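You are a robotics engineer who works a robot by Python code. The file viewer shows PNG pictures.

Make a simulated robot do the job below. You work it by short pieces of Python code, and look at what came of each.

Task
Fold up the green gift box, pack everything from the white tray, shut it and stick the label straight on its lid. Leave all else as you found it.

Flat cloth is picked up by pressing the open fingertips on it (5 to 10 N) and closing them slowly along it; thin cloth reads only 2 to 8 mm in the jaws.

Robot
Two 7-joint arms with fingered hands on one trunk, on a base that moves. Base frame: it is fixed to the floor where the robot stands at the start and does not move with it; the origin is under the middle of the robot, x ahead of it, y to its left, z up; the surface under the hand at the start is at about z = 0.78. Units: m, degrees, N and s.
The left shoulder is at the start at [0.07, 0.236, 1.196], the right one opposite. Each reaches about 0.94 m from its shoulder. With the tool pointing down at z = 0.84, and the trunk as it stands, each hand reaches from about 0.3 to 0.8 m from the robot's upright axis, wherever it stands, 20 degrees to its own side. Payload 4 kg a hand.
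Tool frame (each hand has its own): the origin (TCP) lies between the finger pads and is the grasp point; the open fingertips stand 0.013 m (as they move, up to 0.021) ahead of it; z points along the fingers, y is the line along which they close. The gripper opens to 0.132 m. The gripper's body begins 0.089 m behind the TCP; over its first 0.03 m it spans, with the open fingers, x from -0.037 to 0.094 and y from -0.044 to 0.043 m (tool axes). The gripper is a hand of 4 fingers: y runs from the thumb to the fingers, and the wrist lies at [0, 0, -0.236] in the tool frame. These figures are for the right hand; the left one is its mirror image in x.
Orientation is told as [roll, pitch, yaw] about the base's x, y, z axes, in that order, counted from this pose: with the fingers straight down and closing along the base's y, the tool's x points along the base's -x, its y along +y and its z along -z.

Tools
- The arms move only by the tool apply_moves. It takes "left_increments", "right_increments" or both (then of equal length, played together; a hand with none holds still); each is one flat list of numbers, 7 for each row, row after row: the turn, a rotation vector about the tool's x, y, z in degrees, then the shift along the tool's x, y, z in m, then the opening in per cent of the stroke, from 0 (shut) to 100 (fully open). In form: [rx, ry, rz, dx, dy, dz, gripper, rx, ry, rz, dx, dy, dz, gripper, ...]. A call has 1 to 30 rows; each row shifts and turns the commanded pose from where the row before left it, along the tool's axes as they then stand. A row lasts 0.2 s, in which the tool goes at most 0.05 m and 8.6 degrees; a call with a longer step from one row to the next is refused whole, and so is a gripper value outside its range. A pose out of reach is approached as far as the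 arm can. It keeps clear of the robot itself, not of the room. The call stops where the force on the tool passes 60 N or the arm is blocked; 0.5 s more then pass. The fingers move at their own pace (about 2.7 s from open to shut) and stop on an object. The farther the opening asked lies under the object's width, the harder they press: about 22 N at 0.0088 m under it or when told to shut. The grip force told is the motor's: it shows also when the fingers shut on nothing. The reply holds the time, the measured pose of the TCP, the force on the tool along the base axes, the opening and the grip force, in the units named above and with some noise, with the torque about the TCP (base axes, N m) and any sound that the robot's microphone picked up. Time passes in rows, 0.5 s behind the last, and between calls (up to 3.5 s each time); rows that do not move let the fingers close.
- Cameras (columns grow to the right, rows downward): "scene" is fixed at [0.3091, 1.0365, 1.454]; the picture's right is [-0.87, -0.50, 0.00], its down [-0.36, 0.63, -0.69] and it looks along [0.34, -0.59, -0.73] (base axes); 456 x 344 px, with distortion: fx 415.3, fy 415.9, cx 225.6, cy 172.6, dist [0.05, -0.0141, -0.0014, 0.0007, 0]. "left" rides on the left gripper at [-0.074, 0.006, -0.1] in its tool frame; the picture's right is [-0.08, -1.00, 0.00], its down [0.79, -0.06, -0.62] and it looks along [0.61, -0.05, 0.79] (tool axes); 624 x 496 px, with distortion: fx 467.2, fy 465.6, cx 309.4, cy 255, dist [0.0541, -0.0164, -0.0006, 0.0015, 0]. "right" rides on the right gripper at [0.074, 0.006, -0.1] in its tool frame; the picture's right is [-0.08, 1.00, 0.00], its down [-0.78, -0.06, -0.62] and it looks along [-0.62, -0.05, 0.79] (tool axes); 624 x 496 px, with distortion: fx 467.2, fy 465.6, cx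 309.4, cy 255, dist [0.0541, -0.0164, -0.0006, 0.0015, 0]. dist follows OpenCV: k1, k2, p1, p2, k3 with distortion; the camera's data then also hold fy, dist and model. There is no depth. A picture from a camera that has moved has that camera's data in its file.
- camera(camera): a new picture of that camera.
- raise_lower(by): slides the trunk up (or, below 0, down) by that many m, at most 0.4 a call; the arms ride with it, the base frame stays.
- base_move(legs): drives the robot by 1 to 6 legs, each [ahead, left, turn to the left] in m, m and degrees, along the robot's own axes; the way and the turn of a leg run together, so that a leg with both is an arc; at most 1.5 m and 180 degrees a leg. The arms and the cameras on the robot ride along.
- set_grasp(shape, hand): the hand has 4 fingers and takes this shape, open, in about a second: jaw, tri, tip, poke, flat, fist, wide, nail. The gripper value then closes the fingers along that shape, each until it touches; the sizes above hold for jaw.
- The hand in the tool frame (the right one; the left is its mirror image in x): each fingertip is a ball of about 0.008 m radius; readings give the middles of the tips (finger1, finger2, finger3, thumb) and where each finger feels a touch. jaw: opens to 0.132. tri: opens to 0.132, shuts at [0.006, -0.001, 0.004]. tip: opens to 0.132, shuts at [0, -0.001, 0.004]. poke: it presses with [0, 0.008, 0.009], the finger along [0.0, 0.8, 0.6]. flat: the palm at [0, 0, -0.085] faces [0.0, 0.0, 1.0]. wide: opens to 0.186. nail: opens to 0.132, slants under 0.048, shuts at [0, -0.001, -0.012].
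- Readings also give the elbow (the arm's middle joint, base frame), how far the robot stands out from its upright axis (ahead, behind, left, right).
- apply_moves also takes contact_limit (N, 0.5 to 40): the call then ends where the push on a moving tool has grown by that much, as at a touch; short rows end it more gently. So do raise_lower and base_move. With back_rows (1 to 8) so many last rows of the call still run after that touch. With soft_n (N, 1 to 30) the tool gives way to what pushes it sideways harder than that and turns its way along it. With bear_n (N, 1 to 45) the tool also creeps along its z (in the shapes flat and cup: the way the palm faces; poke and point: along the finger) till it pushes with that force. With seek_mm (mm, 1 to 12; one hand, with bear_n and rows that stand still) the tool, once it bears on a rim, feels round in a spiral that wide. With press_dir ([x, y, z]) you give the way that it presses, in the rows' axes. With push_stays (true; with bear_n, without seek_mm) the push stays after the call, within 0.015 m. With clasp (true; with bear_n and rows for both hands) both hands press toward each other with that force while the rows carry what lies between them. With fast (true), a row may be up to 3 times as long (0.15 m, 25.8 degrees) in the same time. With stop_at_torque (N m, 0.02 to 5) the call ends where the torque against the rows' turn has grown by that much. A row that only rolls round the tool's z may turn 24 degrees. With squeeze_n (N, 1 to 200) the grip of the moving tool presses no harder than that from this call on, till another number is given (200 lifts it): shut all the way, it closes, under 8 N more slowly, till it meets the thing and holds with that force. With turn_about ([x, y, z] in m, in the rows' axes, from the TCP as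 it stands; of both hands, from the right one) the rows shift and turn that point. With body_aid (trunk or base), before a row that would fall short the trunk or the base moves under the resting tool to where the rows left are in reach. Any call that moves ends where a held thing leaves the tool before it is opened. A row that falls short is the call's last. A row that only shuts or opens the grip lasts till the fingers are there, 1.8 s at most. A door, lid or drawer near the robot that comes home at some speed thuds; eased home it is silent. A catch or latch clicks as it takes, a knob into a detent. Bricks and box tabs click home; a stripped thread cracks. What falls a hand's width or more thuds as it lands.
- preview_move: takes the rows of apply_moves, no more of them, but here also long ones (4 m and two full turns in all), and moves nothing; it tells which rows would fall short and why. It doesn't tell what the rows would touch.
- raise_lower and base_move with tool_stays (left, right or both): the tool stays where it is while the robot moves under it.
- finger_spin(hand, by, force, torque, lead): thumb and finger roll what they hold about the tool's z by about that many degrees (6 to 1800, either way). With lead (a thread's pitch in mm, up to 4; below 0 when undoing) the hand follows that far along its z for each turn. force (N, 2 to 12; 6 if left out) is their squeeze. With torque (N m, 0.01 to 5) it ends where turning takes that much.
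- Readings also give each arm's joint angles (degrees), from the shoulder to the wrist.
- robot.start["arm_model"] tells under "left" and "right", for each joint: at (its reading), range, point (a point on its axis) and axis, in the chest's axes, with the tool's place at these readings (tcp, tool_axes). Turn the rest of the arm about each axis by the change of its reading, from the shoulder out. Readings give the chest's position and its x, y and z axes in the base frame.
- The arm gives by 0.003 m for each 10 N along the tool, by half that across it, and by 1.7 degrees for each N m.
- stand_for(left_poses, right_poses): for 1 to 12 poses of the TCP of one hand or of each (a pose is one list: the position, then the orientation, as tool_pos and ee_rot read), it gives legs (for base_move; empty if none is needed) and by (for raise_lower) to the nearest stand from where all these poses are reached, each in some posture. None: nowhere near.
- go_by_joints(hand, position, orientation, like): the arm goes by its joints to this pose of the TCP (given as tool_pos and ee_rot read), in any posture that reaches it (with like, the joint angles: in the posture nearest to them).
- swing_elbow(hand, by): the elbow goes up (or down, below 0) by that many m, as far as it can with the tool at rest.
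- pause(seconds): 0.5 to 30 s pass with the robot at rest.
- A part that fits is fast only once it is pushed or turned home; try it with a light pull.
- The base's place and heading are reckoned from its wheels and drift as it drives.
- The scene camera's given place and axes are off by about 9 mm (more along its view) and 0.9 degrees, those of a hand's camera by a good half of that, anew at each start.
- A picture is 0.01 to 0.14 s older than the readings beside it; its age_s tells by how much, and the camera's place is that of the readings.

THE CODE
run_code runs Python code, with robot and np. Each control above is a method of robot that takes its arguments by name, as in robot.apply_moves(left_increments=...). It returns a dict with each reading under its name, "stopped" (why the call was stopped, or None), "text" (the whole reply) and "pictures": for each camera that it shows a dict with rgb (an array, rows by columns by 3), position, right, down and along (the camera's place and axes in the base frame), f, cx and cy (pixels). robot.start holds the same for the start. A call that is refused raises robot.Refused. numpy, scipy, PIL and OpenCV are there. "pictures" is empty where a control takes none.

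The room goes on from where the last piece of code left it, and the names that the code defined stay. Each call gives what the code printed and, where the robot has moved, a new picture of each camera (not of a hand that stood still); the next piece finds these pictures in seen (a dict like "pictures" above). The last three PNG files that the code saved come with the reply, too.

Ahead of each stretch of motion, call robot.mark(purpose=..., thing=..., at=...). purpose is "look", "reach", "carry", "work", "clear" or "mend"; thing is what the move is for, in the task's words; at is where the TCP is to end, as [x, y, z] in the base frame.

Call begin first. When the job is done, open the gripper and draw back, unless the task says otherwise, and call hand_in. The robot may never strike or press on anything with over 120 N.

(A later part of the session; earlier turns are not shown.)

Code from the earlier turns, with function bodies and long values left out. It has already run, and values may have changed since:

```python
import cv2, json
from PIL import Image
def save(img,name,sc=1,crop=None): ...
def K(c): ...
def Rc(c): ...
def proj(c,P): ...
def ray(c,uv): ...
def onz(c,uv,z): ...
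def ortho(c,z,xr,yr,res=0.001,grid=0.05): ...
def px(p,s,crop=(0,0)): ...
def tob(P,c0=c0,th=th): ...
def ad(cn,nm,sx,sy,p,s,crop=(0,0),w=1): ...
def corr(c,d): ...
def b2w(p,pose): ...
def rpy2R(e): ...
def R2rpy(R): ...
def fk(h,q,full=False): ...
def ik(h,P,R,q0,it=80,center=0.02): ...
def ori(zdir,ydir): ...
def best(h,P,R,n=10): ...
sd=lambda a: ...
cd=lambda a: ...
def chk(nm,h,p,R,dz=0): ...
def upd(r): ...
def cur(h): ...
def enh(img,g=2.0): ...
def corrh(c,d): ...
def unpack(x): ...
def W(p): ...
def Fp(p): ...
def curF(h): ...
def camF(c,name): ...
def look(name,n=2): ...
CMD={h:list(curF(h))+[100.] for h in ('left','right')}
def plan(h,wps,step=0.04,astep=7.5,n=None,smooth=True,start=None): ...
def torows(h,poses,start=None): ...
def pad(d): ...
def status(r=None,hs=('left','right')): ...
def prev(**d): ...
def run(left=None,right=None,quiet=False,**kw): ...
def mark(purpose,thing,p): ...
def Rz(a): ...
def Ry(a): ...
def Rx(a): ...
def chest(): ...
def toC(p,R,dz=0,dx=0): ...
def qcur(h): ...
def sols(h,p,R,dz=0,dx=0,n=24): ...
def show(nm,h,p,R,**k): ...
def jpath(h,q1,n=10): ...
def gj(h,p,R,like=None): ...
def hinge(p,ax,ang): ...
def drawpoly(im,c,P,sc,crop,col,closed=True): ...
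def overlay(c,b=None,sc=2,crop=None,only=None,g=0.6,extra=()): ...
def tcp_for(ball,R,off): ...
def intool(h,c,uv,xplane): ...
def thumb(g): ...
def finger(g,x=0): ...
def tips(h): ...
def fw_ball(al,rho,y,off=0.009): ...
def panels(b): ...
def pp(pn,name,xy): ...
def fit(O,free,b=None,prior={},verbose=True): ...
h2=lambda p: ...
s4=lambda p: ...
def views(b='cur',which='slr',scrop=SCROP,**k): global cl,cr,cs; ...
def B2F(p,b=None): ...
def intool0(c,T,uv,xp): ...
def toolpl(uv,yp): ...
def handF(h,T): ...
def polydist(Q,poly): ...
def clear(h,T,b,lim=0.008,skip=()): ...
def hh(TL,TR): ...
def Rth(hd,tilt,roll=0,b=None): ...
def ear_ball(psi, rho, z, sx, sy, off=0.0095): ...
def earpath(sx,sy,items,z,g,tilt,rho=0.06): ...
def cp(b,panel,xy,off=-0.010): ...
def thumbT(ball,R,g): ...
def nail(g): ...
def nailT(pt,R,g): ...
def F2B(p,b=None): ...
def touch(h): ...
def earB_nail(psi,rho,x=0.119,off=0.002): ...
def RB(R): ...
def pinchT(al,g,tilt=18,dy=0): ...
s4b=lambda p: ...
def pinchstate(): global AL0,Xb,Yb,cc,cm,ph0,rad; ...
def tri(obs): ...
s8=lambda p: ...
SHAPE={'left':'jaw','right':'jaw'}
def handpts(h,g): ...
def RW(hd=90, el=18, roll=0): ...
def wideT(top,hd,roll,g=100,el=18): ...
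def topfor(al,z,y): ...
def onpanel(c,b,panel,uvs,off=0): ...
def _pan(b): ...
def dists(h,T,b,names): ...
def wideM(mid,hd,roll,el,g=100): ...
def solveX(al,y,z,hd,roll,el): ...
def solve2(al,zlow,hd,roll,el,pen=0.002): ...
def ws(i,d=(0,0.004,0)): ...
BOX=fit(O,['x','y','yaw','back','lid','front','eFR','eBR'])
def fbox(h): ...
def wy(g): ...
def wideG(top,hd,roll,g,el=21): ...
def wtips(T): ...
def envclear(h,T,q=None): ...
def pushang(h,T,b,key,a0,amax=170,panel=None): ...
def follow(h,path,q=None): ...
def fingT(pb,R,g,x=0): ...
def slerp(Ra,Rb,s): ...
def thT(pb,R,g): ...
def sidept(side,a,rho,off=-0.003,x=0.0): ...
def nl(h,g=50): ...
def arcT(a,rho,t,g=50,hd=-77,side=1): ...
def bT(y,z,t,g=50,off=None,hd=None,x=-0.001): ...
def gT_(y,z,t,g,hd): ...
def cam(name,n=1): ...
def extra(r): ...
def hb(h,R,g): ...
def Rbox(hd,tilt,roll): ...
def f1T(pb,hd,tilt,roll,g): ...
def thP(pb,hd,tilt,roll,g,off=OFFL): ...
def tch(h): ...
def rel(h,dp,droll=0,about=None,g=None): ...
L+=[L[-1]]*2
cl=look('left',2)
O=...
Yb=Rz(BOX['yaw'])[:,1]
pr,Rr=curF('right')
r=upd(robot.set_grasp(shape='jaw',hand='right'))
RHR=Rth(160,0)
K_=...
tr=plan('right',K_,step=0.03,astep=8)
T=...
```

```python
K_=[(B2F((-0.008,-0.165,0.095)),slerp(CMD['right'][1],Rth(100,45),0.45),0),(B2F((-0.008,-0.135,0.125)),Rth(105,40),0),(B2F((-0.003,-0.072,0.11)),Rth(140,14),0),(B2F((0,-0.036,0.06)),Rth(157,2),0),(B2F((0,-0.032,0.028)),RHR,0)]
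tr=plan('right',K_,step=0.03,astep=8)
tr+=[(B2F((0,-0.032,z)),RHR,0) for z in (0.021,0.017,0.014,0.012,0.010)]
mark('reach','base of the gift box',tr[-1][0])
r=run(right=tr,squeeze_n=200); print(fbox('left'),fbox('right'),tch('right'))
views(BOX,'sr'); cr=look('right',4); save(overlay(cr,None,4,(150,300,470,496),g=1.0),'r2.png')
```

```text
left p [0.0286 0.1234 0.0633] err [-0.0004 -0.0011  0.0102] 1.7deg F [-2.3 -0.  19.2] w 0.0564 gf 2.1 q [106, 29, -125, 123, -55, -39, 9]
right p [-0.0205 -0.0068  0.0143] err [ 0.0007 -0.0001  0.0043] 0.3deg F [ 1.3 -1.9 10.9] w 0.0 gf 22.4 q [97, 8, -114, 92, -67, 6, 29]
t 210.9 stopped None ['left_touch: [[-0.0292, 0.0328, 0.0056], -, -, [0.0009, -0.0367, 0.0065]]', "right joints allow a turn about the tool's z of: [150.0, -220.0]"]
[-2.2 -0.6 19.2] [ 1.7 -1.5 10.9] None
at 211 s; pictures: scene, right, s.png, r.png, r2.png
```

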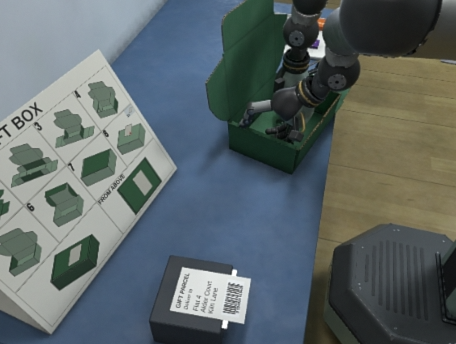

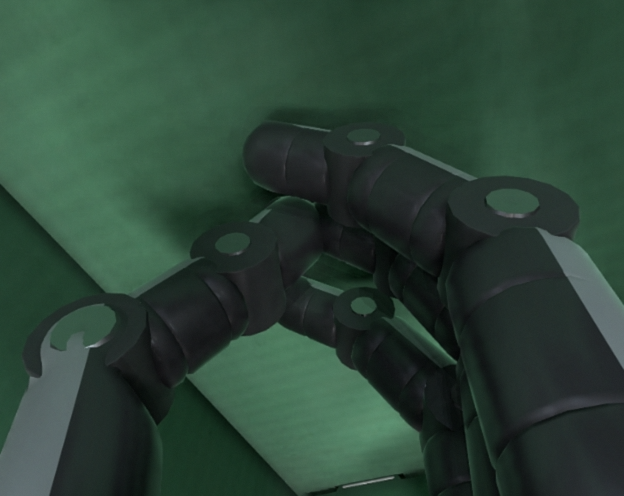

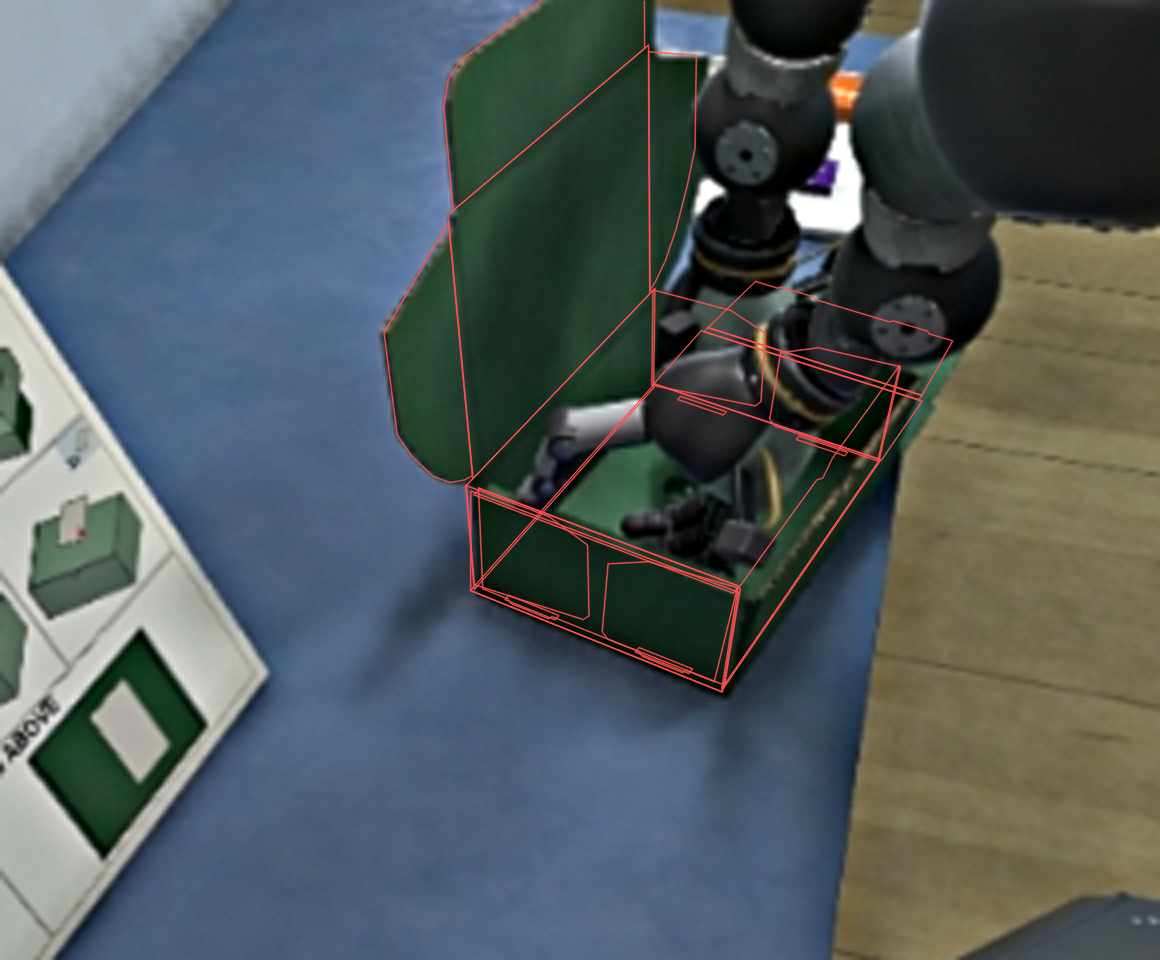

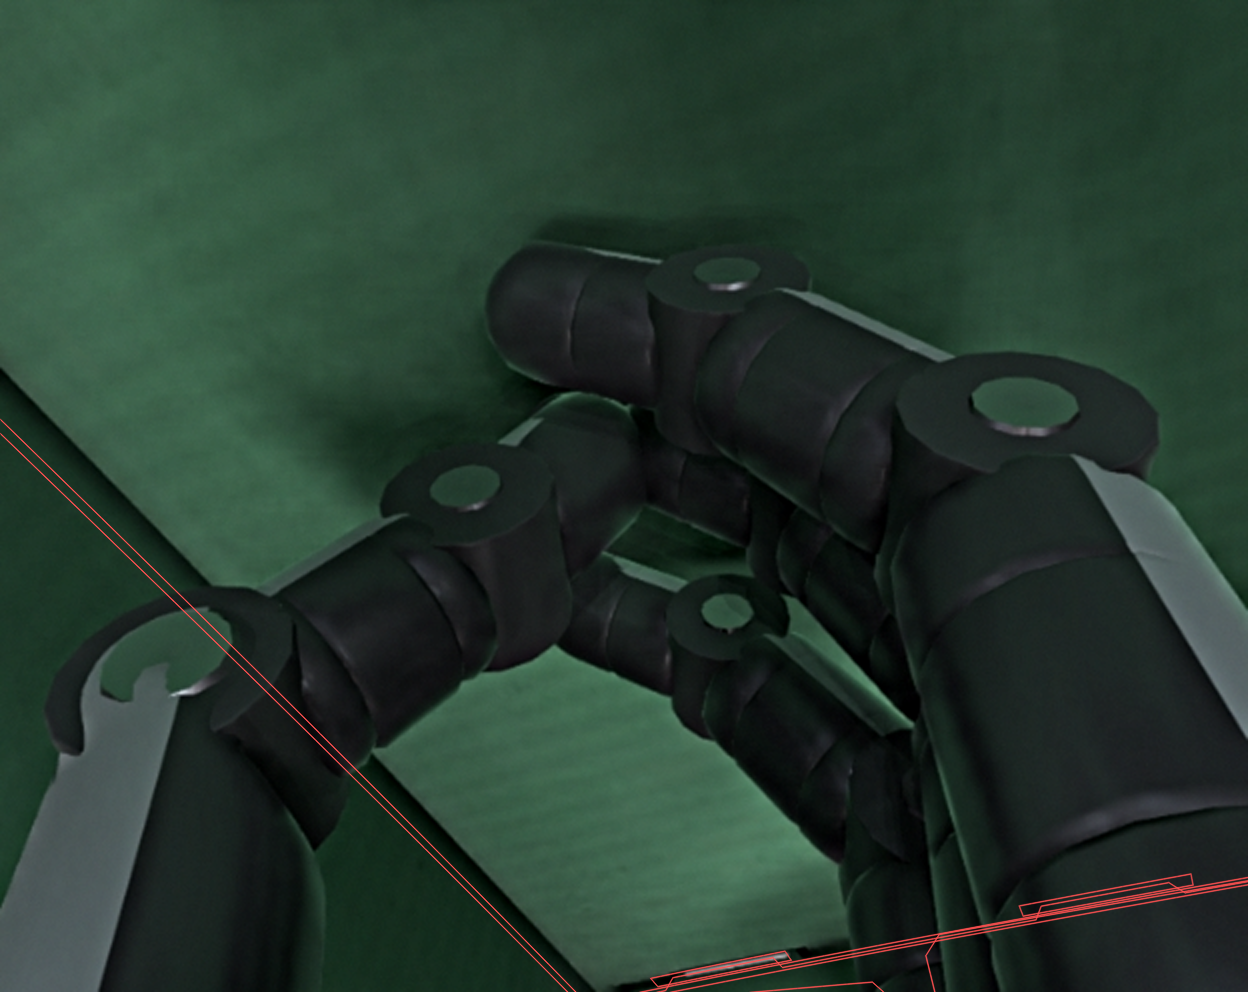

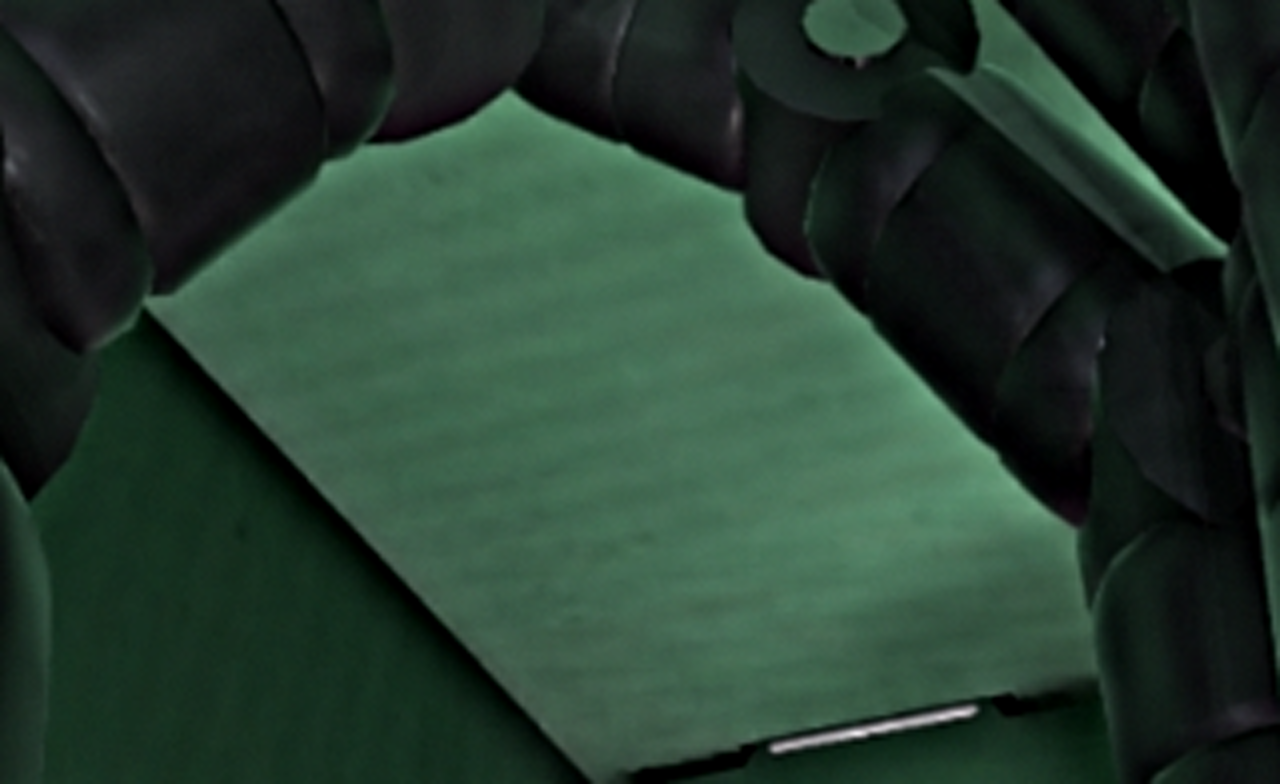

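```python
cr=look('right',10); crA=cr
def tabzoom(c,name,crop=(300,462,430,496),sc=10):
    f=c['flt'][crop[1]:crop[3],crop[0]:crop[2]]; f=255*(np.clip(f,0,255)/140)**0.6
    Image.fromarray(np.clip(cv2.resize(f,None,fx=sc,fy=sc,interpolation=cv2.INTER_LANCZOS4),0,255).astype(np.uint8)).save(name)
tabzoom(cr,'r2.png'); print(F2B(cr['position']).round(4))
for uv in ((px((772,749),4,(150,300))),px((975,710),4,(150,300)),px((1008,697),4,(150,300)),px((745,747),4,(150,300))): print(uv.round(1),F2B(onz(cr,[uv],0)).round(4))
```

```text
[-0.0304 -0.0955  0.1131]
[342.6 486.9] [[0.0524 0.1198 0.    ]]
[393.4 477.1] [[ 0.0267  0.1202 -0.    ]]
[401.6 473.9] [[0.0222 0.1188 0.    ]]
[335.9 486.4] [[0.0552 0.1182 0.    ]]
at 211 s; pictures: r2.png
```

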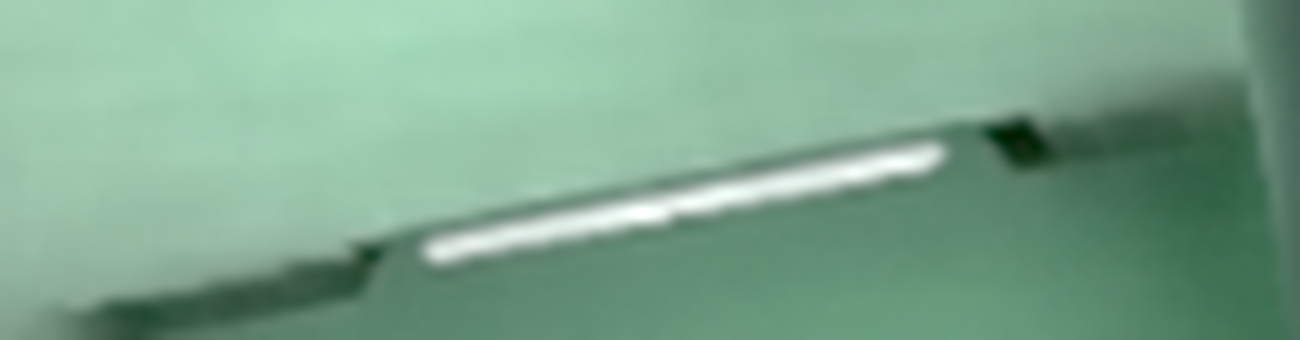

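```python
mark('work','left inner wall of the gift box',CMD['left'][0])
Lr=[(B2F((0,-0.032,z)),RHR,0) for z in (0.008,0.006,0.0045)]
L=[rel('left',(0,0,0.001)),rel('left',(0,0,0.003)),rel('left',(0,0.0005,0.005),0.5),rel('left',(0,0.001,0.005),1.5),rel('left',(0,0.0015,0.005),2.5),rel('left',(0,0.002,0.005),3.5)]; L+=[L[-1]]*2
r=run(left=L,right=Lr,quiet=True)
print(F2B(tips('left')).round(4),fbox('left'),fbox('right'),extra(r),tch('left'),r['left_wrist_torque'])
cr=look('right',8); tabzoom(cr,'r2.png'); views(None,'l')
```

```text
[[-0.0191  0.1146  0.0354]
 [-0.0067  0.0966  0.0439]
 [ 0.0025  0.0758  0.0476]
 [ 0.0444  0.1245  0.0865]] [ 1.  -5.3  9.8] [-0.3 -3.3 19.7] [] [[-0.0184, 0.12, 0.0373], None, None, [0.0452, 0.1222, 0.0801]] [-0.14, -0.39, 0.42]
at 213 s; pictures: scene, r2.png, l.png
```

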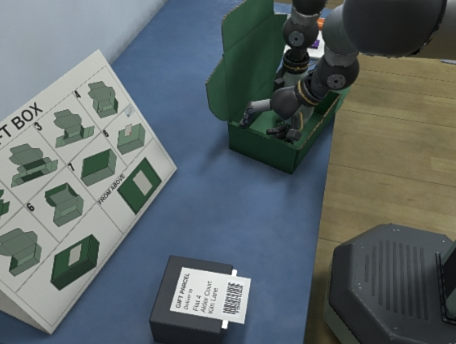

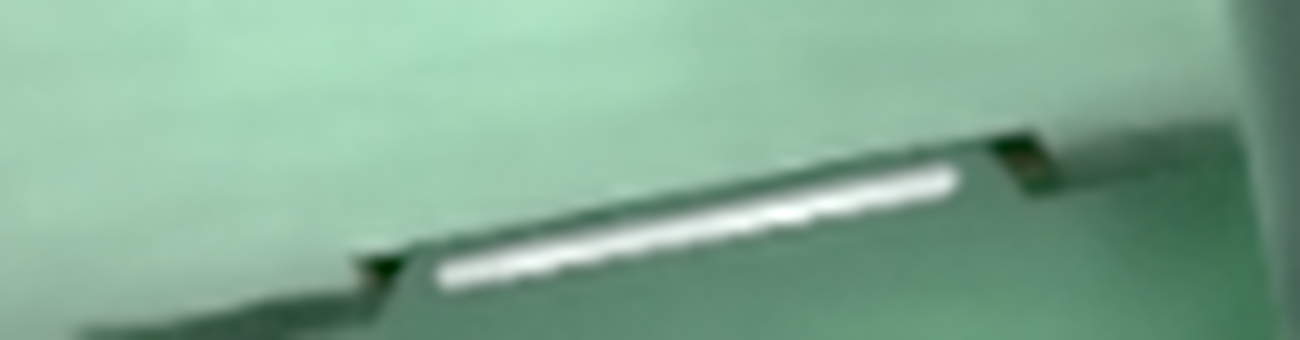

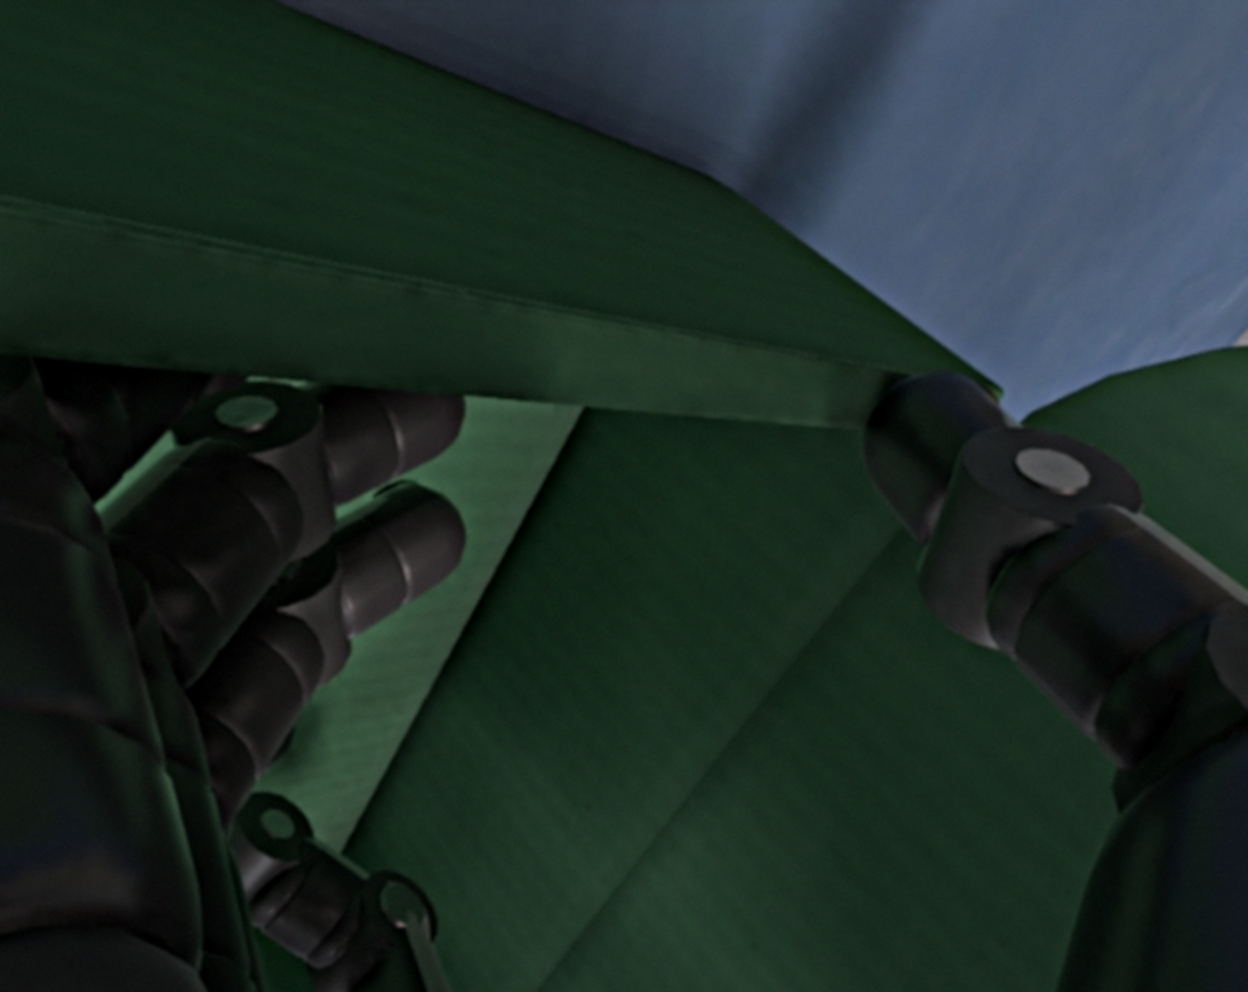

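```python
L=[rel('left',(-0.0002*k,-0.0001*k,-0.0018*k),0.25*k) for k in (1,2,3,4,5,6)]; L+=[L[-1]]*2
r=run(left=L,quiet=True)
print(F2B(tips('left')).round(4),fbox('left'),fbox('right'),extra(r),tch('left'),r['left_wrist_torque'],r['left_fingertips'][3])
cr=look('right',8); tabzoom(cr,'r2.png'); views(None,'l')
```

```text
[[-0.0183  0.1142  0.0335]
 [-0.0062  0.095   0.0399]
 [ 0.0022  0.0733  0.0434]
 [ 0.0465  0.1212  0.0839]] [-2.2 -8.6 27.1] [ 2.1 -1.  18.6] ['heard: click, click'] [[-0.0176, 0.1193, 0.0327], None, None, [0.0456, 0.1198, 0.0788]] [-0.14, -0.66, 0.66] [0.0003, -0.0432, 0.0035]
at 215 s; pictures: scene, left, r2.png, l.png
```

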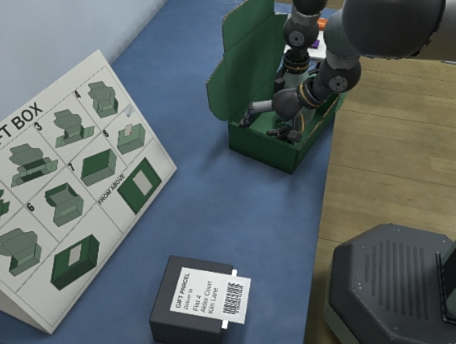

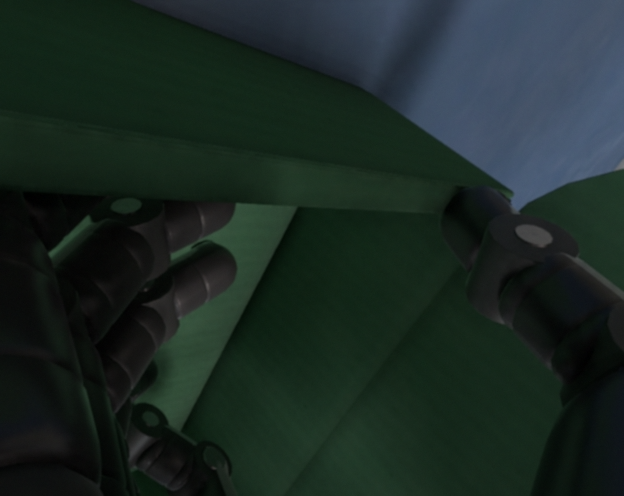

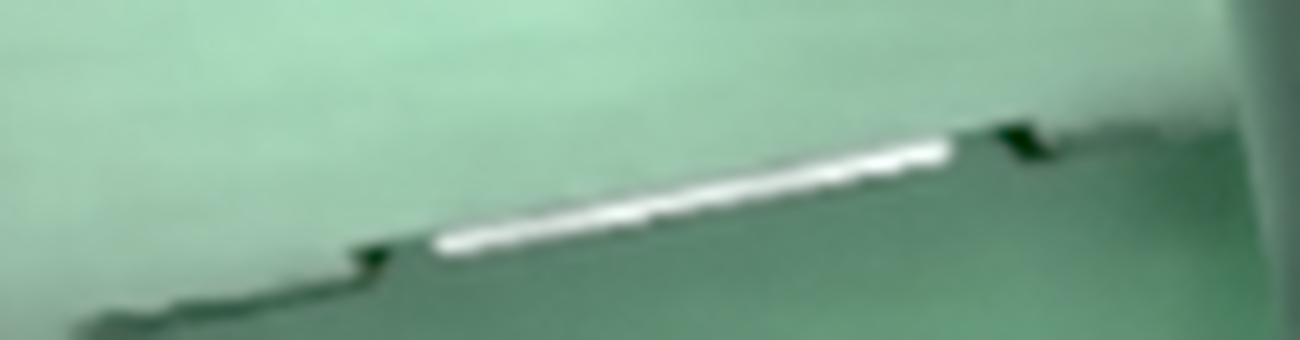

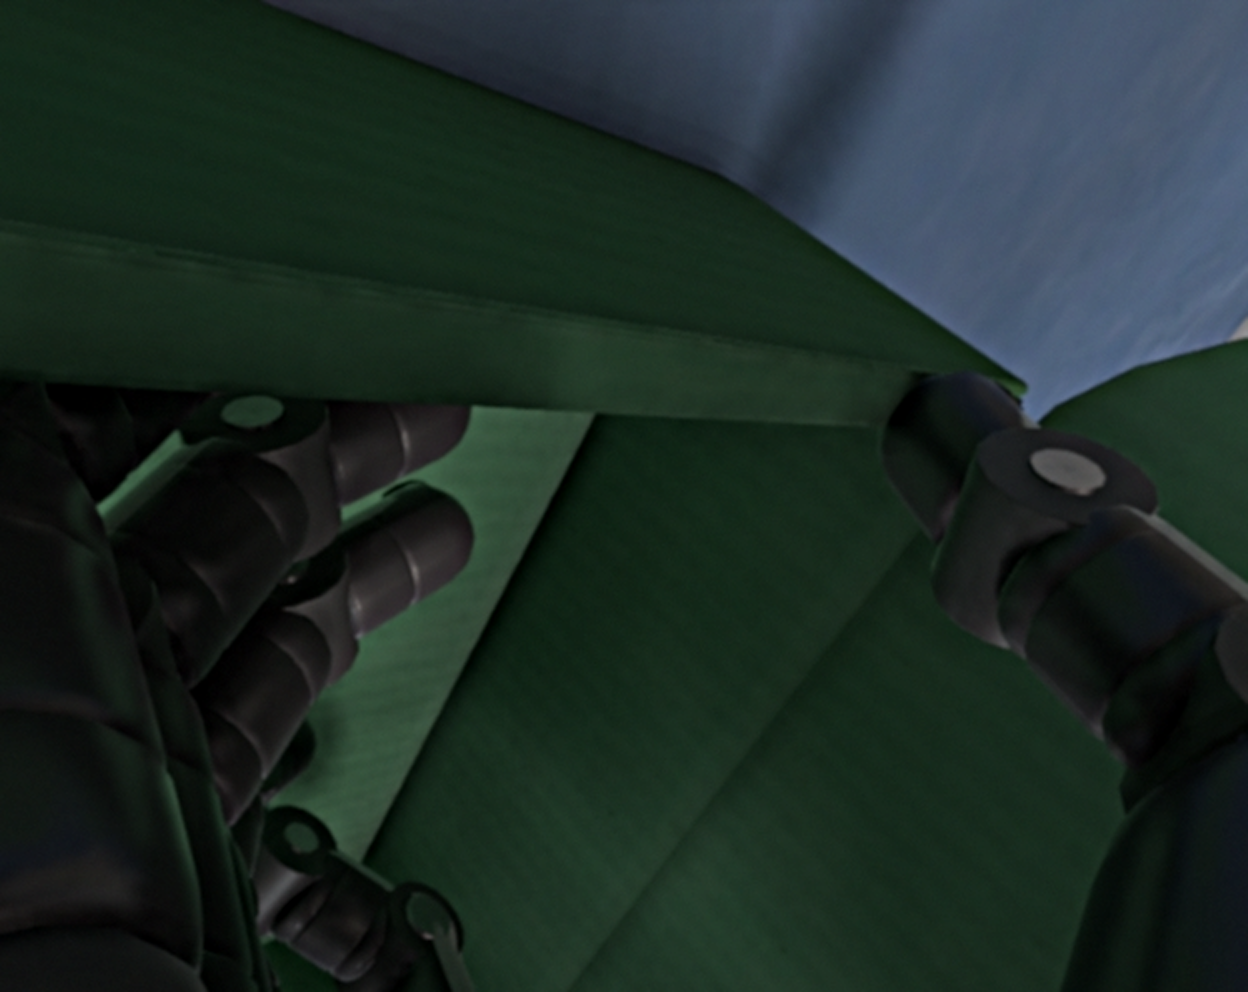

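```python
L=[rel('left',(-0.0002,-0.0003,-0.0015)),rel('left',(-0.0004,-0.0006,-0.003)),rel('left',(-0.0004,-0.0006,-0.003),-2),rel('left',(0,-0.001,-0.001),-5),rel('left',(0.0005,-0.002,0.004),-8),rel('left',(0.001,-0.003,0.011),-10),rel('left',(0.001,-0.004,0.02),-11),rel('left',(0,-0.006,0.028),-12)]
mark('clear','left inner wall of the gift box',L[-1][0])
r=run(left=L,quiet=True)
print(F2B(tips('left')).round(4),fbox('left'),fbox('right'),extra(r),tch('left'))
cr=look('right',8); tabzoom(cr,'r2.png'); views(BOX,'sl')
```

```text
[[-0.0152  0.1087  0.036 ]
 [-0.0043  0.0884  0.0405]
 [ 0.0061  0.0696  0.0449]
 [ 0.044   0.1229  0.0845]] [0.8 0.1 4.4] [ 1.  -1.7  4.6] ['stopped in row 7 (left hand): the held thing left the tool; the commanded pose is now the measured one'] [None, None, None, [0.0446, 0.1223, 0.0774]]
at 216 s; pictures: scene, left, r2.png, s.png, l.png
```

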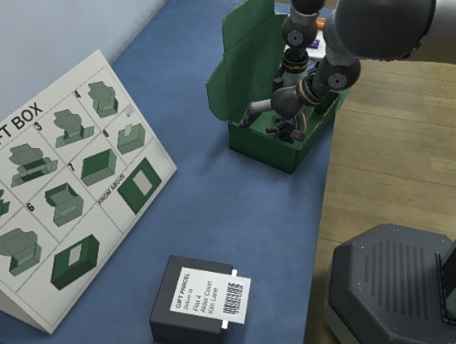

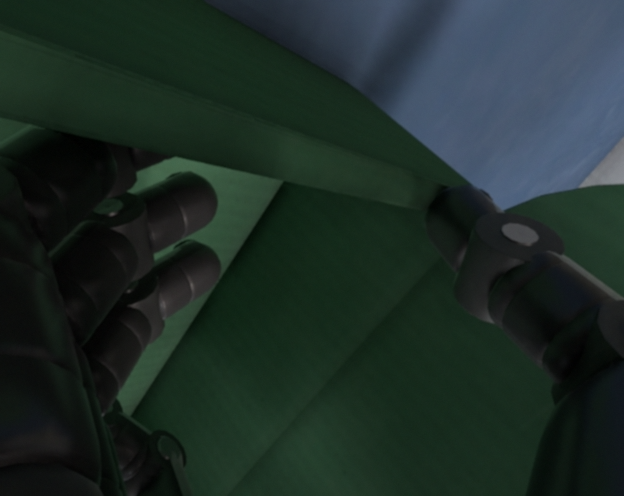

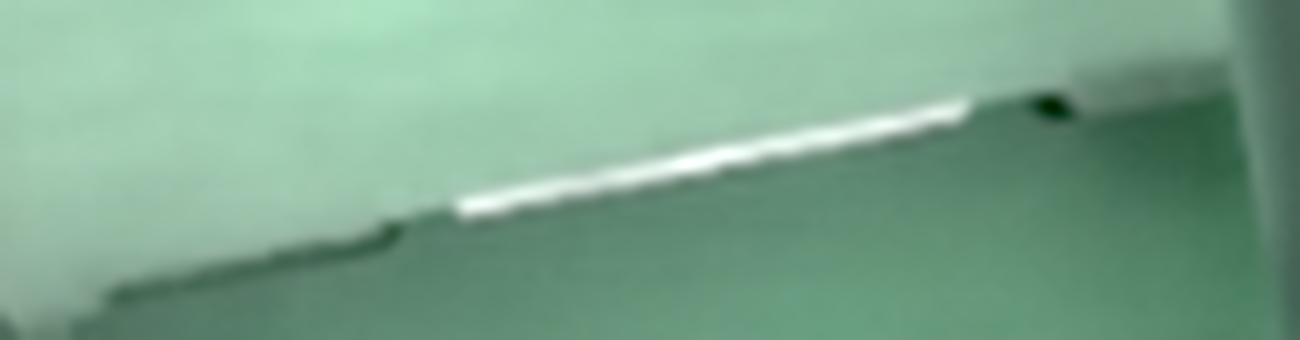

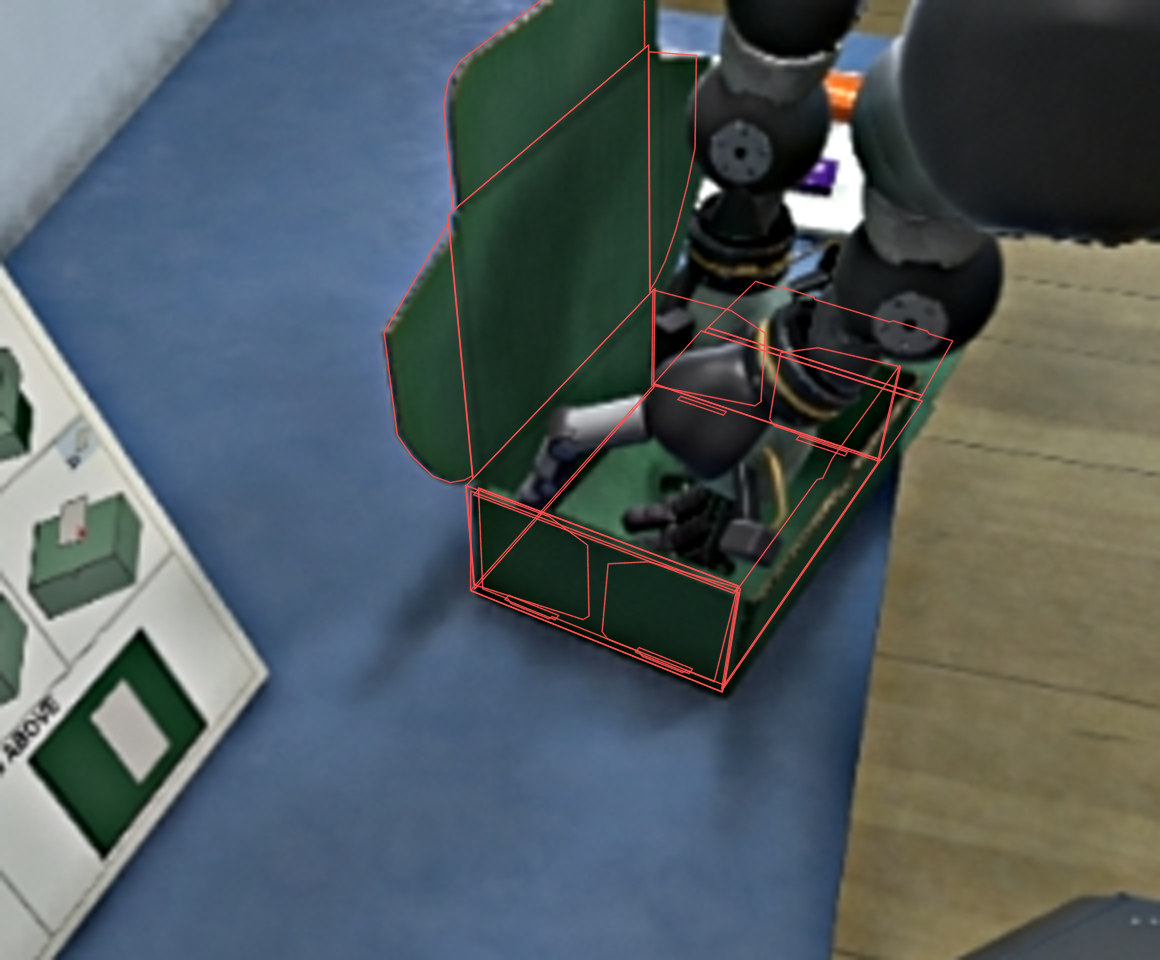

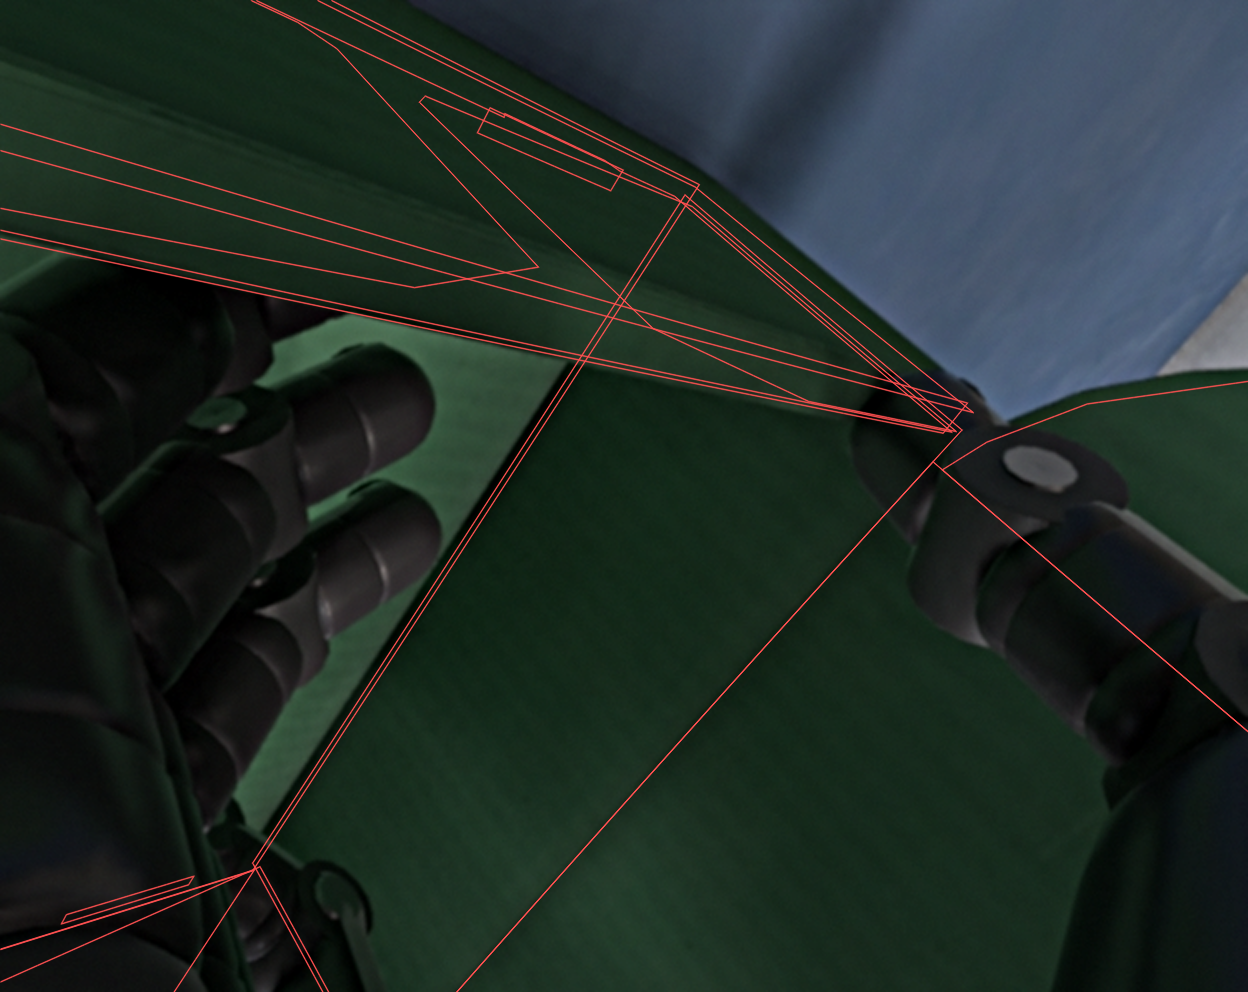

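```python
CMD['left']=list(curF('left'))+[42]; CMD['right']=list(curF('right'))+[0]; CH=chest()
BOX.update(front=83,back=85,sL=88.5,mL=90,iL=91.5,lid=0,eFR=88,eBR=86)
RHL=RB(Rx(-12))@Rz(-BOX['yaw'])@Rth(-165,0)
p,R,g=CMD['left']
KL=[(p+[0,0,0.012]-Yb*0.003,R,42),(B2F((0.008,0.088,0.09)),slerp(R,RHL,0.2),0),(B2F((0.0,0.07,0.08)),slerp(R,RHL,0.7),0),(B2F((0,0.06,0.045)),RHL,0),(B2F((0,0.06,0.026)),RHL,0)]
RSr=Rth(80,58); GS=38
KR=[(B2F((0,-0.036,0.05)),slerp(RHR,RSr,0.05),0),(B2F((0,-0.08,0.115)),slerp(RHR,RSr,0.3),0),(B2F((0,-0.17,0.115)),slerp(RHR,RSr,0.65),GS),nailT(B2F((0,-0.28,0.04)),slerp(RHR,RSr,0.95),GS),nailT(B2F((0,-0.297,0.007)),RSr,GS)]
tR=plan('right',KR,step=0.032,astep=8); tL=plan('left',KL,n=len(tR))
print(len(tR))
for i,(A,B,(q,_,_),(q2,_,_)) in enumerate(zip(tL,tR,follow('left',tL),follow('right',tR))):
    print(i,clear('left',A,BOX,0.01),clear('right',B,BOX,0.01),hh(A,B),q.round().astype(int).tolist(),q2.round().astype(int).tolist())
def gR_(y,z,t,g,hd): R=Rth(hd,t); return (tcp_for(B2F((0,-y,z)),R,thumb(g)),R,g)
def f1R(pb,hd,tilt,roll,g): R=RB(Rbox(-hd,tilt,-roll)); return (tcp_for(B2F((pb[0],-pb[1],pb[2])),R,finger(g,0.023)),R,g)
K2=[nailT(sidept(-1,30,0.152),Rth(80,62),GS),nailT(sidept(-1,75,0.148),Rth(82,72),GS),gR_(0.1145,0.148,72,GS,84),gR_(0.131,0.09,70,GS,86),gR_(0.142,0.072,48,GS,88),gR_(0.141,0.064,16,GS,90),gR_(0.141,0.045,0,GS,90),
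    f1R((-0.024,0.107,0.028),75,14,-3,GS),f1R((-0.02,0.107,0.044),55,27,-8,GS),f1R((-0.014,0.108,0.052),32,37,-14,42),f1R((-0.010,0.112,0.045),6,35,-16,42)]
t2=plan('right',K2,step=0.04,astep=10,start=tR[-1])
for T,(q,e,a) in zip(t2,follow('right',t2,follow('right',tR)[-1][0])): print(F2B(T[0]).round(3),hh(tL[-1],T),q.round().astype(int).tolist(),'%.0f'%(e*1e3))
```

```text
14
0 ['eFL:f1dist 2i', 'eBL:f1tip 0i', 'sL:f1tip 2i', 'mL:f1dist 2i', 'iL:f1tip -4o'] [] sidebox-palm 33 [105, 31, -120, 123, -60, -38, 12] [99, 11, -112, 95, -67, 9, 32]
1 ['eFL:f1tip 8i', 'eBL:f1tip 10i', 'sL:f1tip 8i', 'mL:f1tip 2i', 'iL:f1tip 2o'] [] f3prox-f3prox 42 [104, 32, -117, 123, -61, -33, 10] [101, 17, -109, 99, -66, 10, 36]
2 ['mL:f1tip 8o', 'iL:f1tip 8o'] [] f3prox-f3prox 58 [104, 33, -114, 122, -62, -28, 7] [102, 24, -106, 104, -65, 12, 40]
3 [] [] sidebox-f3prox 72 [103, 34, -112, 121, -63, -24, 4] [102, 31, -104, 108, -63, 12, 44]
4 [] [] sidebox-f3prox 78 [103, 35, -111, 119, -63, -20, 1] [100, 38, -103, 112, -60, 11, 47]
5 [] [] sidebox-f3mid 100 [102, 35, -109, 117, -63, -16, -2] [98, 46, -101, 115, -57, 11, 49]
6 [] [] f3prox-f3tip 121 [101, 35, -108, 115, -63, -12, -4] [95, 53, -100, 118, -54, 10, 50]
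7 [] [] f3prox-f3tip 144 [101, 35, -108, 113, -64, -7, -7] [91, 60, -98, 121, -51, 10, 52]
8 [] [] f3prox-f3tip 168 [100, 34, -107, 110, -64, -3, -10] [88, 68, -96, 123, -47, 11, 52]
9 [] [] f3prox-f2tip 195 [100, 33, -107, 107, -64, 1, -13] [83, 75, -95, 125, -42, 12, 52]
10 [] [] f3prox-f1tip 223 [99, 32, -107, 104, -64, 4, -15] [78, 82, -95, 125, -35, 15, 52]
11 [] [] f3prox-f1tip 247 [97, 30, -108, 100, -64, 8, -19] [73, 87, -96, 124, -28, 17, 52]
12 [] [] f3prox-f1tip 267 [96, 29, -108, 96, -64, 11, -22] [68, 90, -98, 123, -20, 20, 52]
13 ['base:f1tip 9i'] [] f3mid-f1tip 282 [94, 28, -109, 95, -63, 9, -23] [62, 90, -100, 119, -13, 22, 51]
[ 0.001 -0.273  0.084] f3prox-f1tip 270 [63, 91, -96, 123, -14, 21, 55] 0
[ 0.001 -0.253  0.116] sidebox-f1tip 253 [64, 92, -93, 126, -14, 20, 58] 0
[ 0.    -0.228  0.148] sidebox-f1tip 231 [64, 91, -90, 128, -13, 20, 62] 0
[-0.    -0.196  0.175] sidebox-f1tip 208 [65, 88, -88, 130, -11, 18, 65] 0
[-0.    -0.162  0.184] sidebox-f1tip 179 [64, 83, -87, 130, -8, 15, 66] 0
[ 0.001 -0.115  0.183] sidebox-f2tip 134 [64, 75, -86, 129, -10, 9, 67] 0
[ 0.001 -0.112  0.166] sidebox-f2tip 127 [62, 74, -86, 127, -10, 10, 65] 0
[ 0.001 -0.123  0.124] sidebox-f2tip 129 [59, 73, -87, 123, -10, 13, 60] 0
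[ 0.001 -0.122  0.111] sidebox-f2tip 124 [63, 70, -86, 124, -22, 7, 63] 0
[ 0.001 -0.122  0.103] sidebox-f2tip 121 [68, 66, -84, 124, -35, 3, 68] 0
[ 0.001 -0.12   0.096] f3prox-f1tip 115 [73, 61, -84, 123, -47, -1, 74] 0
[ 0.    -0.115  0.09 ] f3prox-f1tip 106 [79, 53, -85, 121, -59, -4, 81] 0
[ 0.    -0.11   0.083] f3prox-f1mid 96 [84, 44, -88, 117, -68, -4, 87] 0
[-0.    -0.108  0.072] f3prox-f1mid 85 [89, 35, -94, 112, -74, -3, 92] 0
[-0.    -0.106  0.052] f3prox-f1prox 74 [93, 26, -101, 106, -77, 0, 95] 0
[ 0.002 -0.114  0.045] f3prox-f1prox 74 [99, 18, -111, 103, -76, 5, 94] 0
[ 0.005 -0.132  0.041] f3mid-f2prox 87 [102, 13, -117, 101, -77, 7, 90] 0
[ 0.007 -0.13   0.047] wrist-wrist 76 [105, 6, -121, 100, -78, 8, 88] 0
[ 0.011 -0.123  0.062] wrist-wrist 59 [109, -1, -124, 100, -78, 9, 85] 0
[ 0.014 -0.118  0.071] wrist-wrist 61 [112, -6, -126, 103, -78, 6, 84] 0
[ 0.017 -0.114  0.079] f3prox-f3prox 64 [114, -9, -128, 107, -77, 1, 84] 0
[ 0.019 -0.11   0.08 ] f3prox-f3prox 65 [116, -9, -129, 111, -76, -5, 80] 0
[ 0.021 -0.106  0.078] f3prox-f3prox 69 [116, -6, -129, 116, -73, -12, 74] 0
[ 0.022 -0.103  0.072] f3prox-f3prox 75 [116, -2, -129, 120, -69, -19, 65] 0
at 216 s; pictures: none, as the robot has not moved
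```

```python
KL[0]=(p+[0,0,0.012]-Yb*0.007,R,42)
tL=plan('left',KL,n=len(tR)); tL=[(a,b,42 if i<3 else 0) for i,(a,b,c) in enumerate(tL)]
tL+=[(B2F((0,0.06,z)),RHL,0) for z in (0.02,0.016,0.013,0.010,0.007,0.005)]
tR2=plan('right',KR,n=len(tR)+3)
mark('reach','right side wall of the gift box',tR2[-1][0])
r=run(left=tL,right=tR2); print(fbox('left'),fbox('right')); nl('right',GS)
views(BOX)
```

```text
left p [0.0021 0.0787 0.0138] err [-0.0012 -0.0032  0.0088] 0.9deg F [-5.4  1.1 24.6] w 0.0 gf 21.7 q [99, 25, -120, 95, -54, 14, -19]
right p [-0.0882 -0.2569  0.0467] err [ 0.0002 -0.0024 -0.0011] 0.2deg F [-0.   0.3 -0.1] w 0.0501 gf 0.1 q [70, 89, -108, 119, -12, 22, 51]
t 221.3 stopped None ['left_touch: [[-0.0292, -0.0062, 0.0082], [-0.0032, 0.0079, 0.0092], -, -]', "left joints allow a turn about the tool's z of: [160.0, -200.0]", "right joints allow a turn about the tool's z of: [120.0, -220.0]"]
[-5.5 -0.3 24.6] [-0.1  0.3 -0.1]
nail [ 0.0004 -0.2988  0.0057] cmd [-0.    -0.297  0.007] ball [-0.0008 -0.3055  0.0147] tb [ 0.0006 -0.035   0.0043] touch None FL [-5.5 -0.3 24.6] FR [-0.1  0.3 -0.1]
at 221 s; pictures: scene, right, left, s.png, l.png, r.png
```

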